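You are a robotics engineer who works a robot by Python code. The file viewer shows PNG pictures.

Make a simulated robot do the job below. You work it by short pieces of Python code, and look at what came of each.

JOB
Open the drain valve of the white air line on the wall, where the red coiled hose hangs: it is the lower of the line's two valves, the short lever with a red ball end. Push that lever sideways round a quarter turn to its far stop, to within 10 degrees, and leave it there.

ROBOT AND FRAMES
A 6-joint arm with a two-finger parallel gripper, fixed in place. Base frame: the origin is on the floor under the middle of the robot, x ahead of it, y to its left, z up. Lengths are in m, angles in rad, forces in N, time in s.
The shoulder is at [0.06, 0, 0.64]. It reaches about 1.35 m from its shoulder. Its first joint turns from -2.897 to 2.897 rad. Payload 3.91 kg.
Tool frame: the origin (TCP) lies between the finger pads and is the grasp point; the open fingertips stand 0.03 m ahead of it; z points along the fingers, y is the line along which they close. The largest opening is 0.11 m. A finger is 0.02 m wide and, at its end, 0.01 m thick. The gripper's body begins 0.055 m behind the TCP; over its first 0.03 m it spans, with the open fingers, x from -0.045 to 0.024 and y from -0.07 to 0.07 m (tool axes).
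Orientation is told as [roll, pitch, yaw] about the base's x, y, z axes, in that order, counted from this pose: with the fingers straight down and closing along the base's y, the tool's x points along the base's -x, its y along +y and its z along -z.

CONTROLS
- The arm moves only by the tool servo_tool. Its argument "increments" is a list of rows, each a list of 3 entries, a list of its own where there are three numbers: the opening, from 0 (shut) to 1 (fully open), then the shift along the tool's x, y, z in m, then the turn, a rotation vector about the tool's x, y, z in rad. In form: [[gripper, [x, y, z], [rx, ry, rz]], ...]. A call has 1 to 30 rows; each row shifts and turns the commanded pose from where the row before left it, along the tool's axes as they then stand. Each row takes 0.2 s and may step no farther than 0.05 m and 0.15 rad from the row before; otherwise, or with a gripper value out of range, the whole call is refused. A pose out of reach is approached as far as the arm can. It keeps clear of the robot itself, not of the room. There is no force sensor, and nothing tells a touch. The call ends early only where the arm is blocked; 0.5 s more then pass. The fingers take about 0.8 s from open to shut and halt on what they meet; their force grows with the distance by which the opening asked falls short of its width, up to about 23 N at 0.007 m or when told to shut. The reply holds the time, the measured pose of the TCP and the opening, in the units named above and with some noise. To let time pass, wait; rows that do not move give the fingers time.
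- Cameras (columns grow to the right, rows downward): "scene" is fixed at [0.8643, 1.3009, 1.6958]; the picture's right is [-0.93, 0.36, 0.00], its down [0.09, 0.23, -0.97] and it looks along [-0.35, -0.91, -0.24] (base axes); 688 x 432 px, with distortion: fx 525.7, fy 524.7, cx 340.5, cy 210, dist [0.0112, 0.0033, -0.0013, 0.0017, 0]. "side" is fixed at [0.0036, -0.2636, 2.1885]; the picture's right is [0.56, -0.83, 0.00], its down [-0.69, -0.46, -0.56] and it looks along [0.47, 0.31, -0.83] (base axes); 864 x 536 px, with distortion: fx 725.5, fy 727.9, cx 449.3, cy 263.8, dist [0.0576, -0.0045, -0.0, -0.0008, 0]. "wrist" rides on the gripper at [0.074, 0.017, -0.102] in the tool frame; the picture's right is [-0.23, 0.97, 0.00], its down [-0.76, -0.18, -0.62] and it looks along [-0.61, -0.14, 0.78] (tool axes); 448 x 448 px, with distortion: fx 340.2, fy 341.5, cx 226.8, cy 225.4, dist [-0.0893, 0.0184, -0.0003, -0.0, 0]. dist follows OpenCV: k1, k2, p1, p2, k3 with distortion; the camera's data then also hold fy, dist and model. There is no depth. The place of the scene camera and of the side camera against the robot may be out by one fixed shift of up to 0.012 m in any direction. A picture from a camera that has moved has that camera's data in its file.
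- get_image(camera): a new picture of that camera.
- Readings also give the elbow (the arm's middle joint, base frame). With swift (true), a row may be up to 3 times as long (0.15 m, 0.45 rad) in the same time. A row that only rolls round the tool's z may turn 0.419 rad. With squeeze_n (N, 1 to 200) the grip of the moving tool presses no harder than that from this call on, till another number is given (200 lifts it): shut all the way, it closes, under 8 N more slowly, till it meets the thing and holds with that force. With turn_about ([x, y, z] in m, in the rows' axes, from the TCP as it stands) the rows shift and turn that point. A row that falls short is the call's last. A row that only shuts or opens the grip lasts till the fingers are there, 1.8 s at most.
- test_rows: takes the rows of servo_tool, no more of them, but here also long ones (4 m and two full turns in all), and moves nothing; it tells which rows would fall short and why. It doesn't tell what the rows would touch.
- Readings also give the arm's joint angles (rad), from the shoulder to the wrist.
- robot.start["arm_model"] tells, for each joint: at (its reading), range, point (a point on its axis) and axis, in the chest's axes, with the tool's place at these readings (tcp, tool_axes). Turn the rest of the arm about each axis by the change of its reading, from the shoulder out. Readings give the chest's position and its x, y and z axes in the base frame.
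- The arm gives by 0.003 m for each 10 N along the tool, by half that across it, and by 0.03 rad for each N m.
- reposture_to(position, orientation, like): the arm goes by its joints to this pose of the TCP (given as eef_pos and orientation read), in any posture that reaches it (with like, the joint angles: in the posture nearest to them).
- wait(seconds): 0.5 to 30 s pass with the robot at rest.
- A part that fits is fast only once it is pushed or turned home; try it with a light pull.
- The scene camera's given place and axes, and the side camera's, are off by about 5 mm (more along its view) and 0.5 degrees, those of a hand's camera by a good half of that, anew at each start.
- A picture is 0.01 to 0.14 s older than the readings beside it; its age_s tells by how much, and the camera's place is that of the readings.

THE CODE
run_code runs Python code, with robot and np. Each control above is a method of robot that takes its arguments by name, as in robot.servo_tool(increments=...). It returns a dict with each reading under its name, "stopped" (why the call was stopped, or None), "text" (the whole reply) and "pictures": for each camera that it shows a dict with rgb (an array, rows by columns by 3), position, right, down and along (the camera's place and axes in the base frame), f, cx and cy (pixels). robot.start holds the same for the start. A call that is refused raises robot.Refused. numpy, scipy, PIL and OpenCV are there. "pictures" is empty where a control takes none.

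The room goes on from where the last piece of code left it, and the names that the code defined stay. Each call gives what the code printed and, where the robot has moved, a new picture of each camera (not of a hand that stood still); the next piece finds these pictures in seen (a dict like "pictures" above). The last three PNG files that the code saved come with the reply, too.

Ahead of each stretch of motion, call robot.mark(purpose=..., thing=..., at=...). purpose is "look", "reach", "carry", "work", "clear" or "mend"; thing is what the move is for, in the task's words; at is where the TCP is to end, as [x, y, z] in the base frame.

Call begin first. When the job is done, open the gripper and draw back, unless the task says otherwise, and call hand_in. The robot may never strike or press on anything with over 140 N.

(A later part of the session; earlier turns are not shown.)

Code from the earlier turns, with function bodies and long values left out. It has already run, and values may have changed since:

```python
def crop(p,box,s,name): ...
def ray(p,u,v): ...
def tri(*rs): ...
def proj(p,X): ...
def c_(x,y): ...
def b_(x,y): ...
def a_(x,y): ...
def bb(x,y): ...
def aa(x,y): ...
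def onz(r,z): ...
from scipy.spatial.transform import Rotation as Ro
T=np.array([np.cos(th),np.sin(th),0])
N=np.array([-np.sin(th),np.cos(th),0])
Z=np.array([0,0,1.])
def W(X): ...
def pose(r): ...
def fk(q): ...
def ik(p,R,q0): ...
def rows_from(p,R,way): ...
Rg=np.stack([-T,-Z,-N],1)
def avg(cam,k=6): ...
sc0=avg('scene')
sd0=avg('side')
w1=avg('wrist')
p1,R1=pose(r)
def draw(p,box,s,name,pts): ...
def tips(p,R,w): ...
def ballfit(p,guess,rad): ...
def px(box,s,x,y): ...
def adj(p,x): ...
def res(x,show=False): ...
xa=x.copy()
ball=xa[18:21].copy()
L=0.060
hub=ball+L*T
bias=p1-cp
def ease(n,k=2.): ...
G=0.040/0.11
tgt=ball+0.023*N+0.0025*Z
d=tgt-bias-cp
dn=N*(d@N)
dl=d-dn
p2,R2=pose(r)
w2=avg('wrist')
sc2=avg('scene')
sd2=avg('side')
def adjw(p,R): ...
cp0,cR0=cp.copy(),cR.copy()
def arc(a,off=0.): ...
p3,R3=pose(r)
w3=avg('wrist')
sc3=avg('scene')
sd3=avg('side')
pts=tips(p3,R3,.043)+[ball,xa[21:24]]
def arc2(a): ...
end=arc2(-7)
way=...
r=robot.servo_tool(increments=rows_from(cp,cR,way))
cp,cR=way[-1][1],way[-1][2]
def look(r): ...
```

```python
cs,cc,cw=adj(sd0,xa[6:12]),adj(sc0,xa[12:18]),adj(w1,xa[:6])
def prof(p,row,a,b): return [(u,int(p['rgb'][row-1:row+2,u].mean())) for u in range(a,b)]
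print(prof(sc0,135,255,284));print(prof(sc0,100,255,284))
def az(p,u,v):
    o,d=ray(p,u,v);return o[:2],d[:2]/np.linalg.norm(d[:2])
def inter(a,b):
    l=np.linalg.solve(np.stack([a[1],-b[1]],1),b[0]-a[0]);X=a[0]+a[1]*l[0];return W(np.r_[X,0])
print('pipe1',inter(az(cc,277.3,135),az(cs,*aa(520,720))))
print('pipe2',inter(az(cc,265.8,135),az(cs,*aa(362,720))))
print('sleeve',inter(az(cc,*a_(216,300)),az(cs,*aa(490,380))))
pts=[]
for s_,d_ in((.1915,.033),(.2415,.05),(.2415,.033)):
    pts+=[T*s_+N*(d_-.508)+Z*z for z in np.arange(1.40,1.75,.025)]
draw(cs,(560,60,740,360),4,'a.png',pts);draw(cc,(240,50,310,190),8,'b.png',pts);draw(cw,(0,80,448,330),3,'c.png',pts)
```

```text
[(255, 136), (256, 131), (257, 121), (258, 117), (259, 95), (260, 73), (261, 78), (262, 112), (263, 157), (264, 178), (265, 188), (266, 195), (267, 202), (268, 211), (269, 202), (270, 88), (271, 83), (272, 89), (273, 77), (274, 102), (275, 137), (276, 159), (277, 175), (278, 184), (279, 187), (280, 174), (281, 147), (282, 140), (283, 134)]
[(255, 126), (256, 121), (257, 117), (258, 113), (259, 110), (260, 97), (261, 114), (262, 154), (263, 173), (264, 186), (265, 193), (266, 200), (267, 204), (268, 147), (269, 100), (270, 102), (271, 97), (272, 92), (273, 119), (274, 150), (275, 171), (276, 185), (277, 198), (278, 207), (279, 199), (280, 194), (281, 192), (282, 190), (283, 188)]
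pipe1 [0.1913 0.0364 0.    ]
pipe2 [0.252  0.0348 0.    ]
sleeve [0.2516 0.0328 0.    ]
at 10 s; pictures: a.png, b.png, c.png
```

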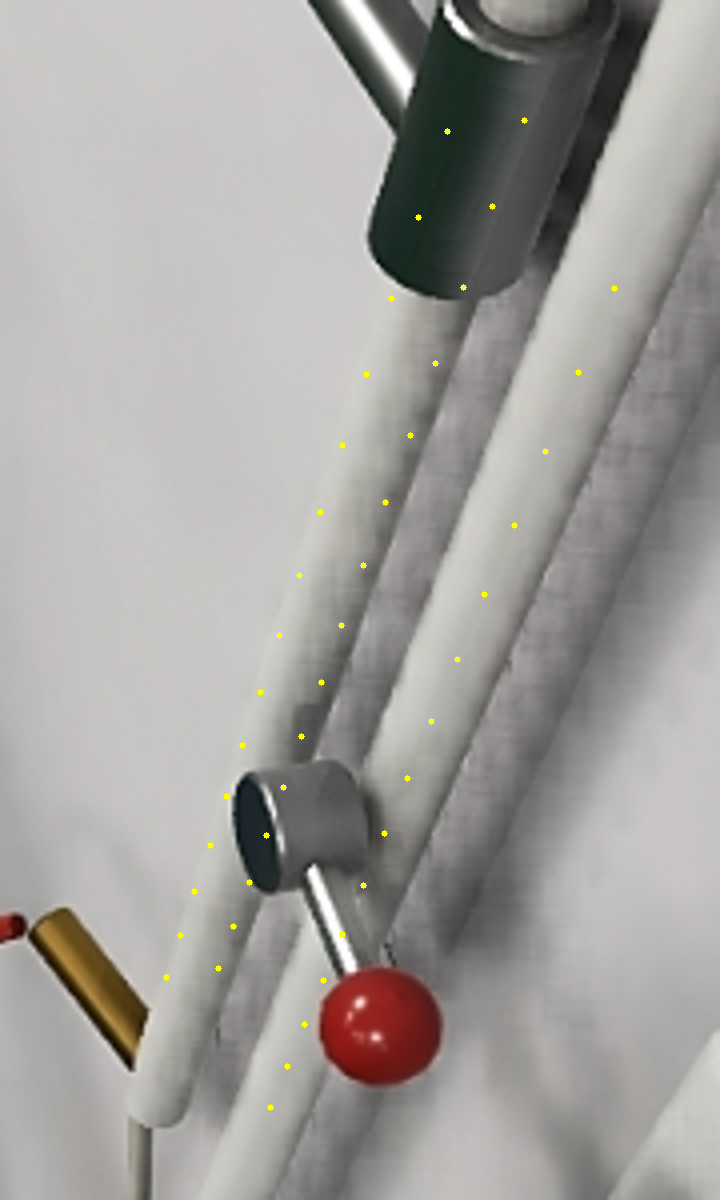

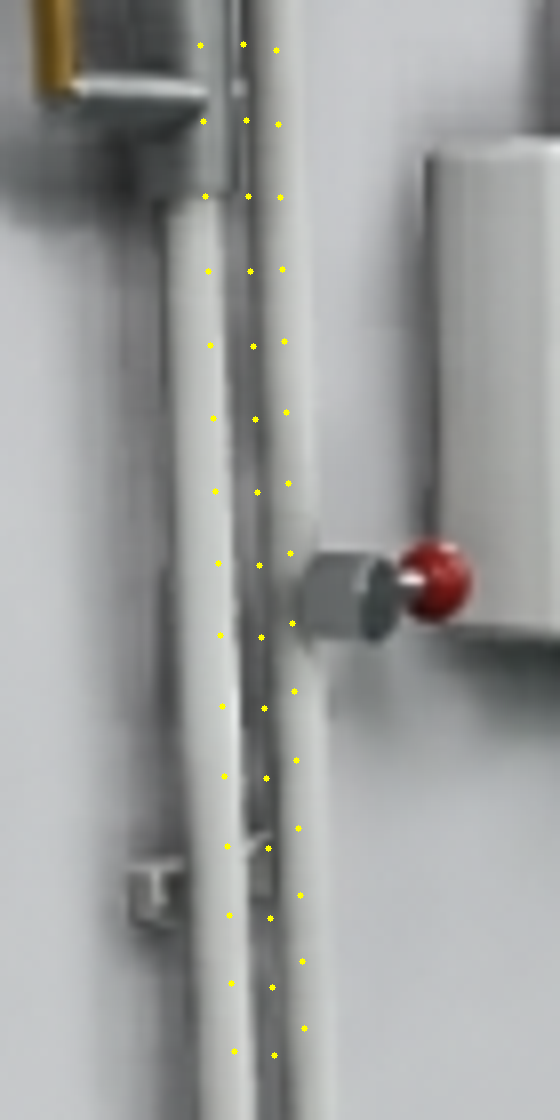

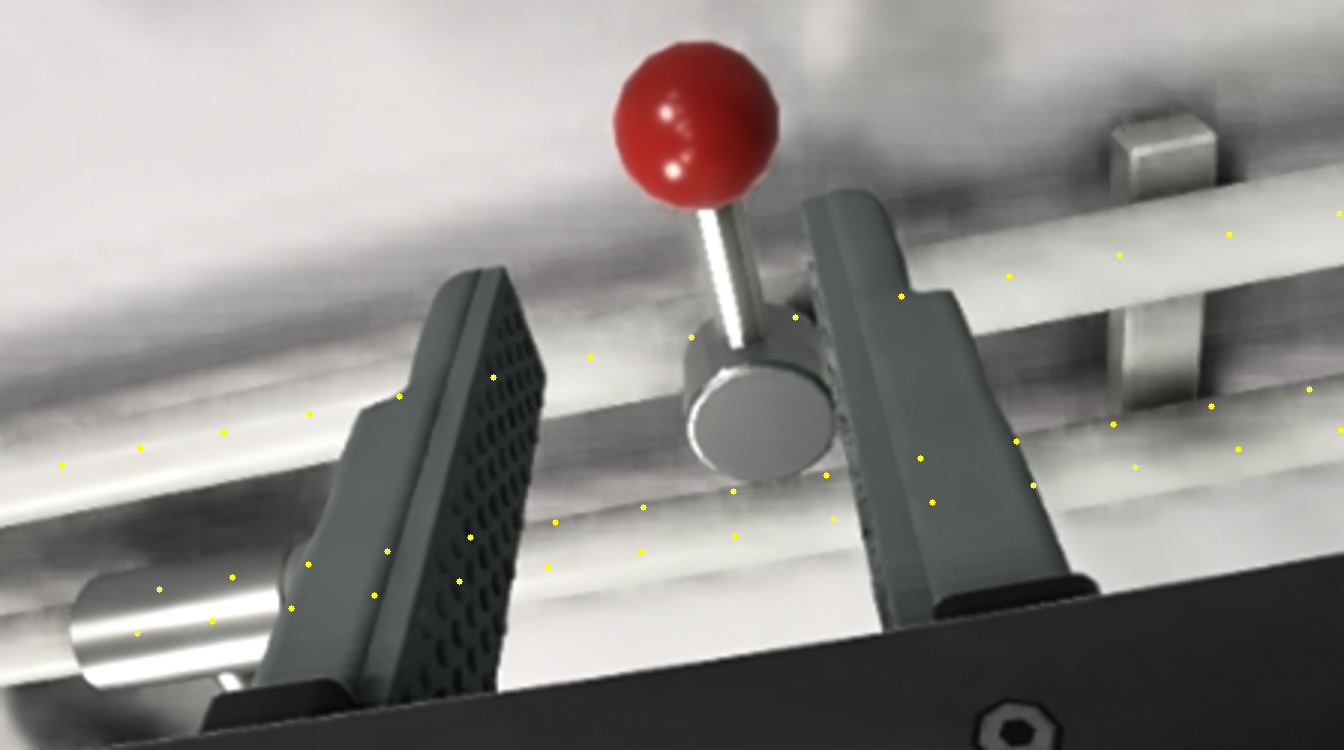

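```python
way=[arc2(-7-87*x) for x in ease(16,2.5)]
rows=rows_from(cp,cR,way);print(max(np.linalg.norm(r_[2]) for r_ in rows))
robot.mark(purpose='work',thing='drain valve lever with the red ball end',at=way[-1][1].tolist())
r=robot.servo_tool(increments=rows);print(r['text'])
cp,cR=way[-1][1],way[-1][2]
w5,sc5,sd5=look(r)
```

```text
0.11035148613626962
t: 14.3
eef_pos: [0.44, -0.1645, 1.5027]
orientation: [1.547, -1.499, -2.339]
gripper_width: 0.0413
joint angles: [0.073, -0.452, 0.0, 1.508, -1.058, 0.859, 0.932]
elbow: [-0.1574, 0.0183, 1.1907]
joints allow a turn about the tool's z of: [2.094, -3.84]
chest position: [0.0597, 0.0004, 0.6395]
chest axes: [[1.0, 0.0, -0.0001], [0.0, 1.0, 0.0005], [0.0001, -0.0005, 1.0]]
[0.1963 0.0812 1.5027] [0.2006 0.0812 1.502 ] [0.00316299 0.00148685 0.0019655 ]
at 14 s; pictures: scene, wrist, side, a.png, b.png, c.png
```

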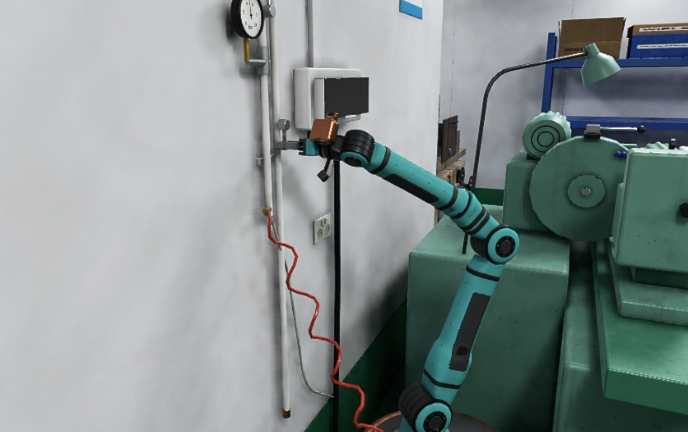

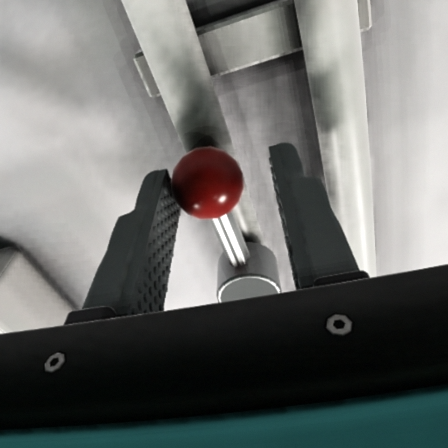

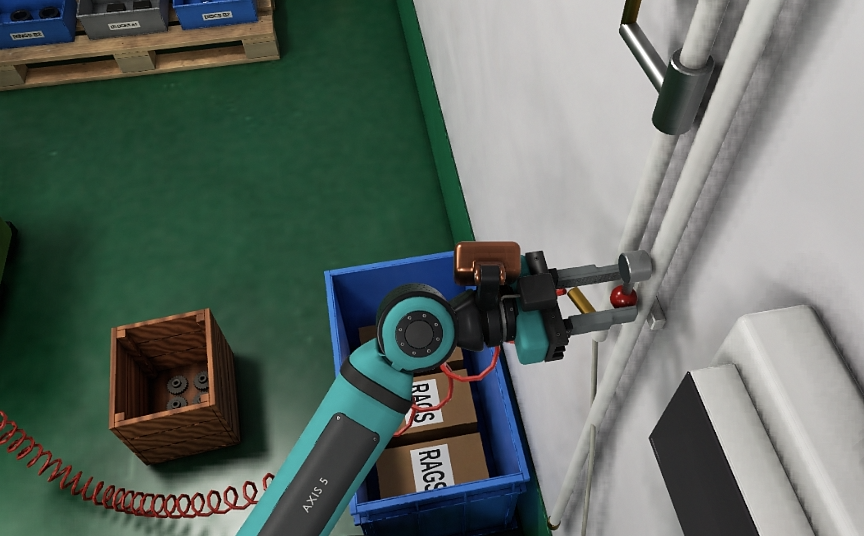

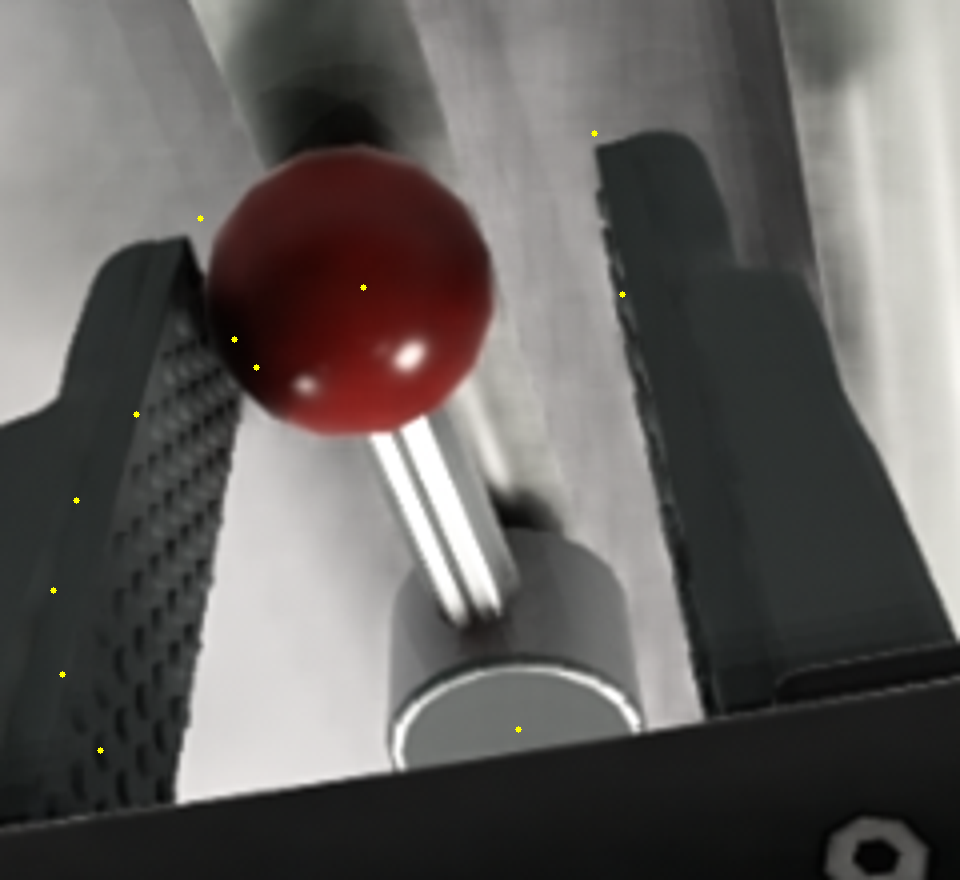

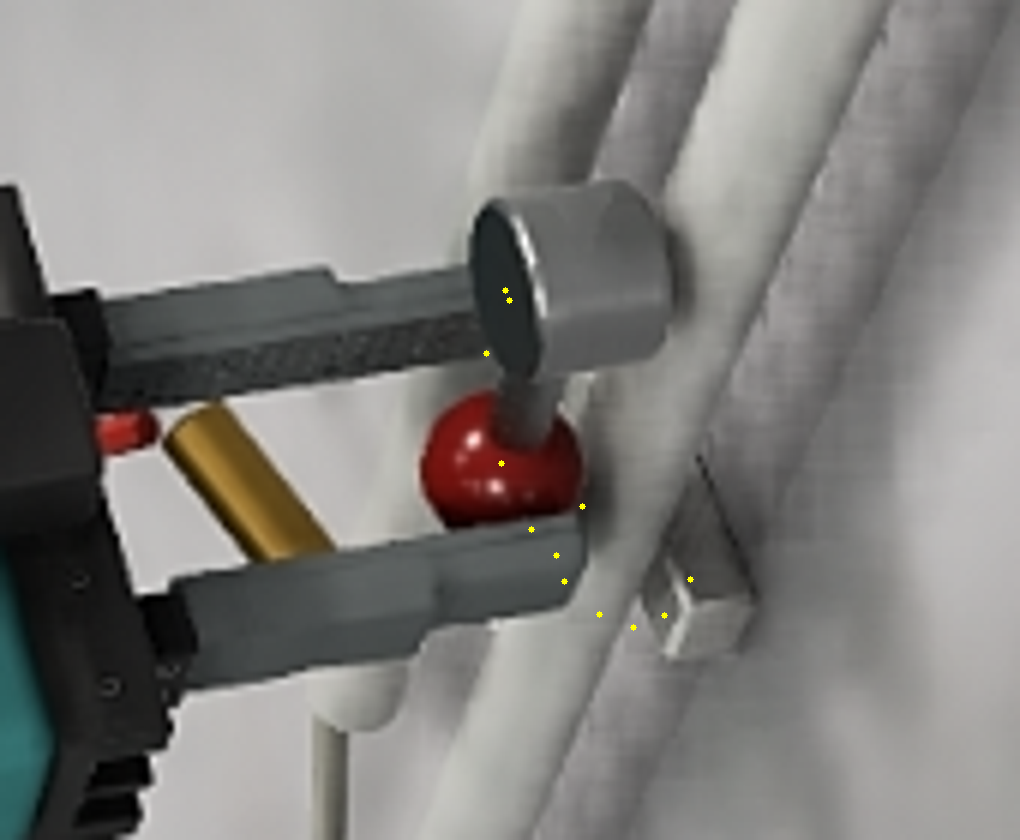

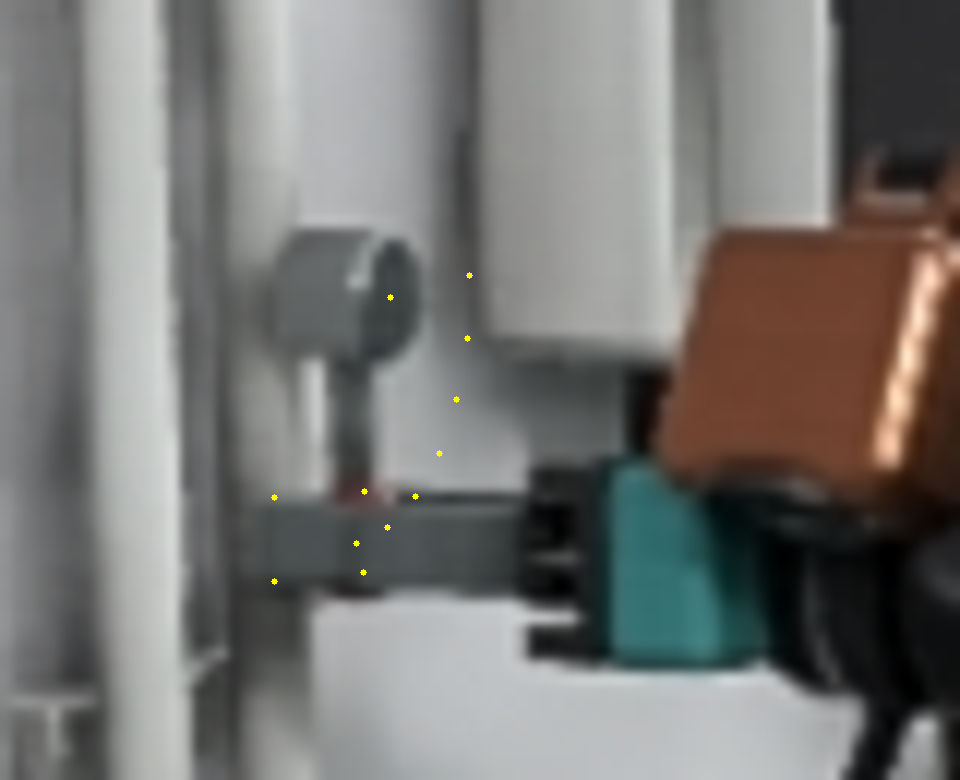

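```python
u=ease(8,3)
gs=[.46,.55,.65,.76,.87,.96,1,1]
way=[(g,cp+0.11*N*x,cR) for g,x in zip(gs,u)]
rows=rows_from(cp,cR,way);print(robot.test_rows(increments=rows)['text'])
robot.mark(purpose='clear',thing='drain valve lever with the red ball end',at=way[-1][1].tolist())
r=robot.servo_tool(increments=rows);print(r['text'])
cp,cR=way[-1][1],way[-1][2]
w6,sc6,sd6=look(r)
cs6,cc6=adj(sd6,xa[6:12]),adj(sc6,xa[12:18])
b6=ballfit(cc6,(284.2,144.8),5);b7=ballfit(cs6,(623,297),13)
X,e=tri(b6[:2],b7[:2]);H=xa[21:24]
print(W(X),e,'angle from start',np.degrees(np.arctan2(-(X-H)@Z,-(X-H)@T)-np.arctan2(-(ball-H)@Z,-(ball-H)@T)))
```

```text
every row is in reach
t: 17.2
eef_pos: [0.3634, -0.0867, 1.5012]
orientation: [1.564, -1.5, -2.35]
gripper_width: 0.1099
joint angles: [-0.361, -0.545, 0.0, 1.552, -1.335, 1.216, 1.037]
elbow: [-0.1896, -0.0957, 1.1723]
joints allow a turn about the tool's z of: [1.92, -4.014]
chest position: [0.0598, 0.0004, 0.6395]
chest axes: [[1.0, 0.0, -0.0002], [0.0, 1.0, 0.0004], [0.0002, -0.0004, 1.0]]
[0.1968 0.1904 1.5012] [0.2006 0.1912 1.502 ] [-0.0028649   0.00068369  0.00098083]
[0.1891 0.0594 1.5013] [0.0002, 0.0002] angle from start 87.86645263330742
at 18 s; pictures: scene, wrist, side, a.png, b.png, c.png
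```

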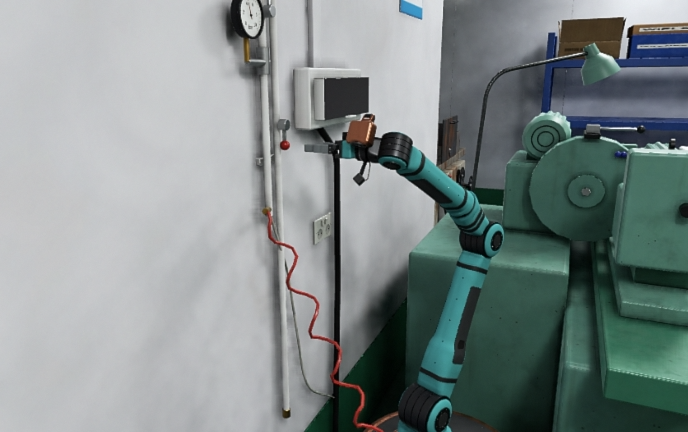

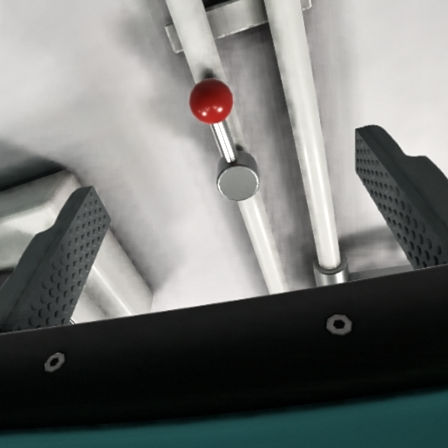

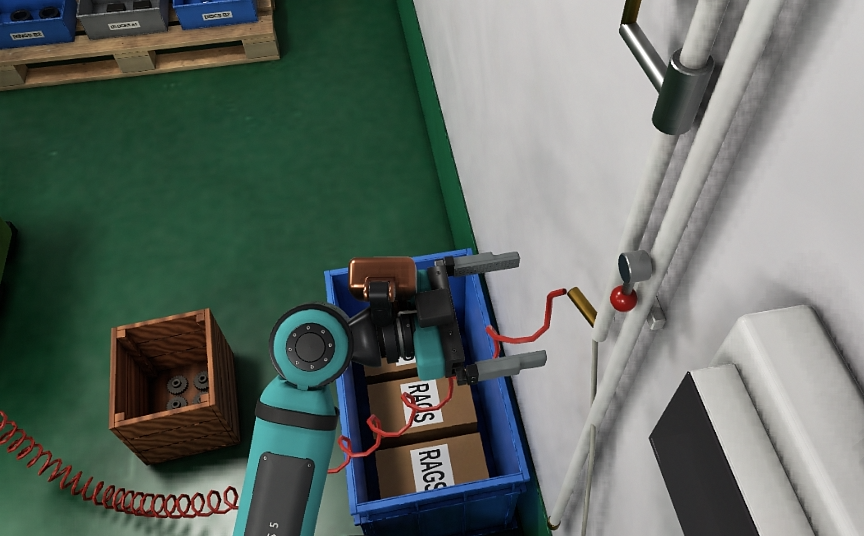

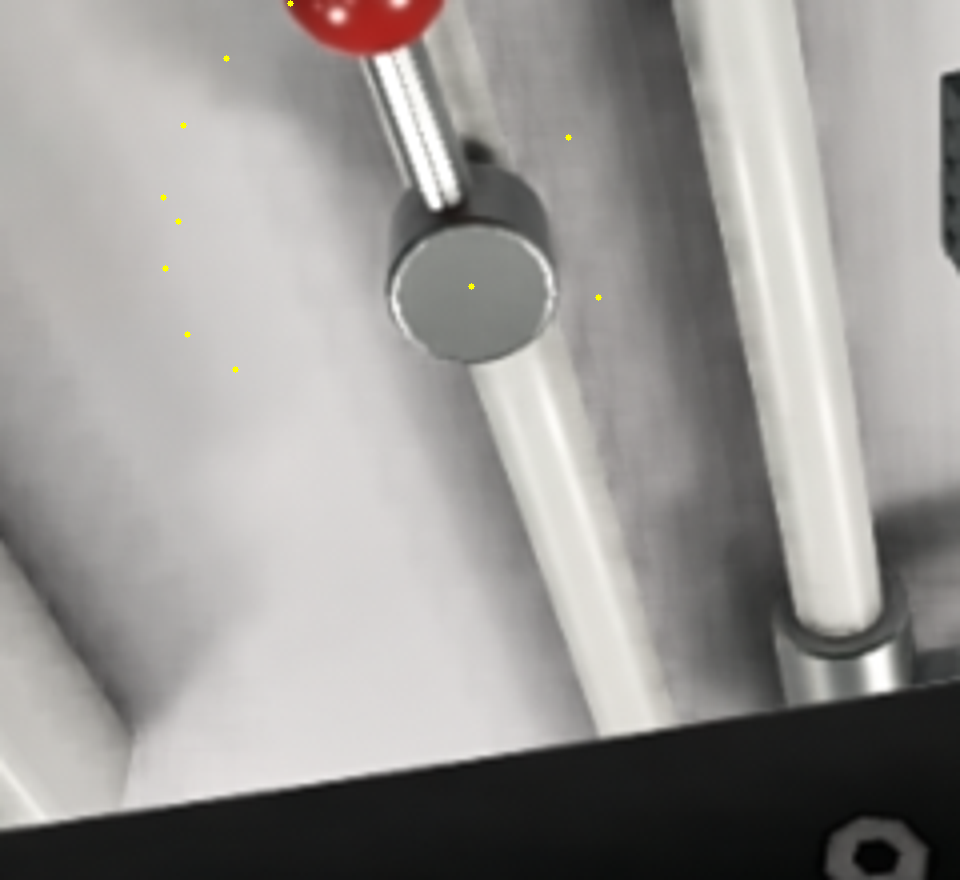

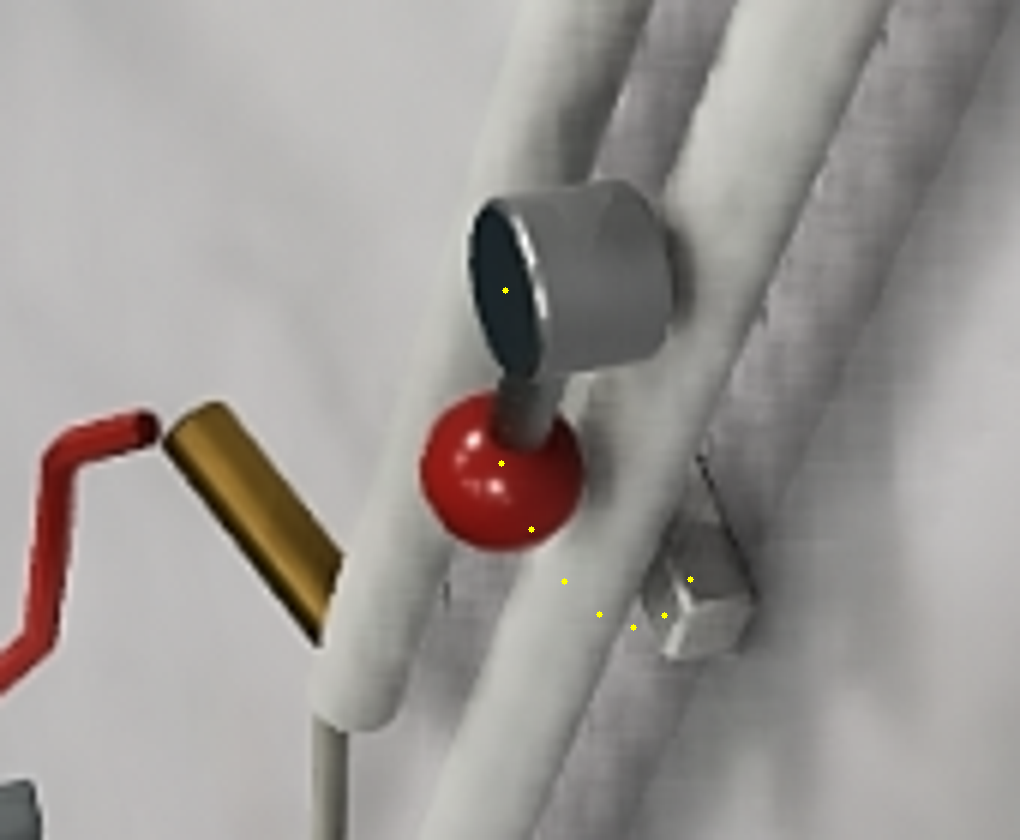

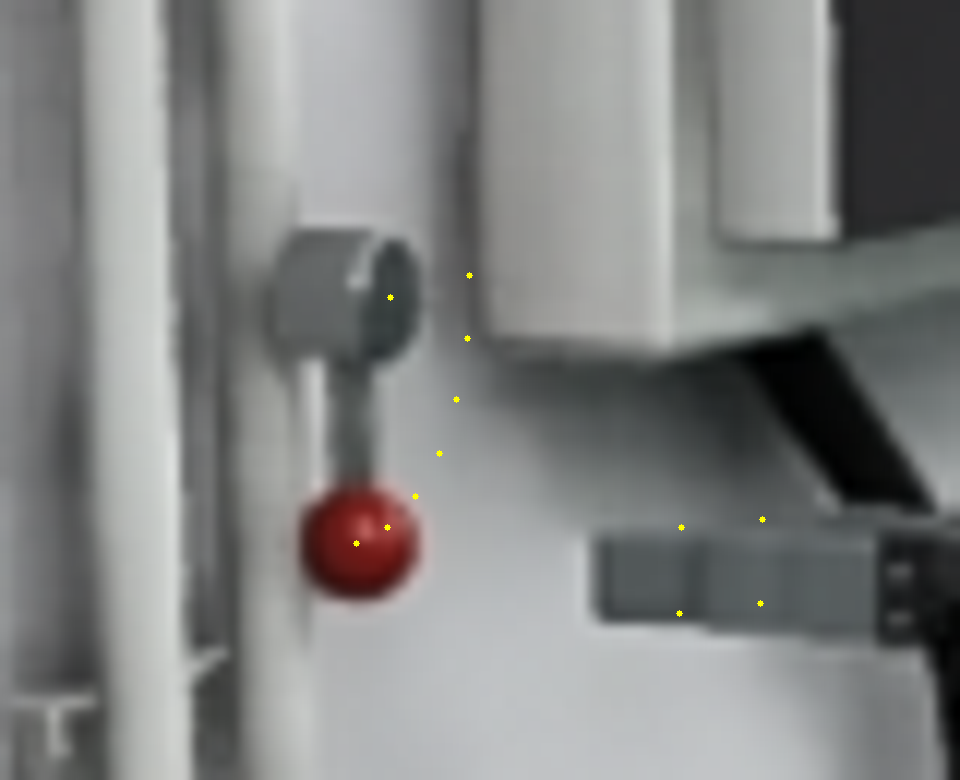

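Request:
hand_in()

```text
Handed in.
```

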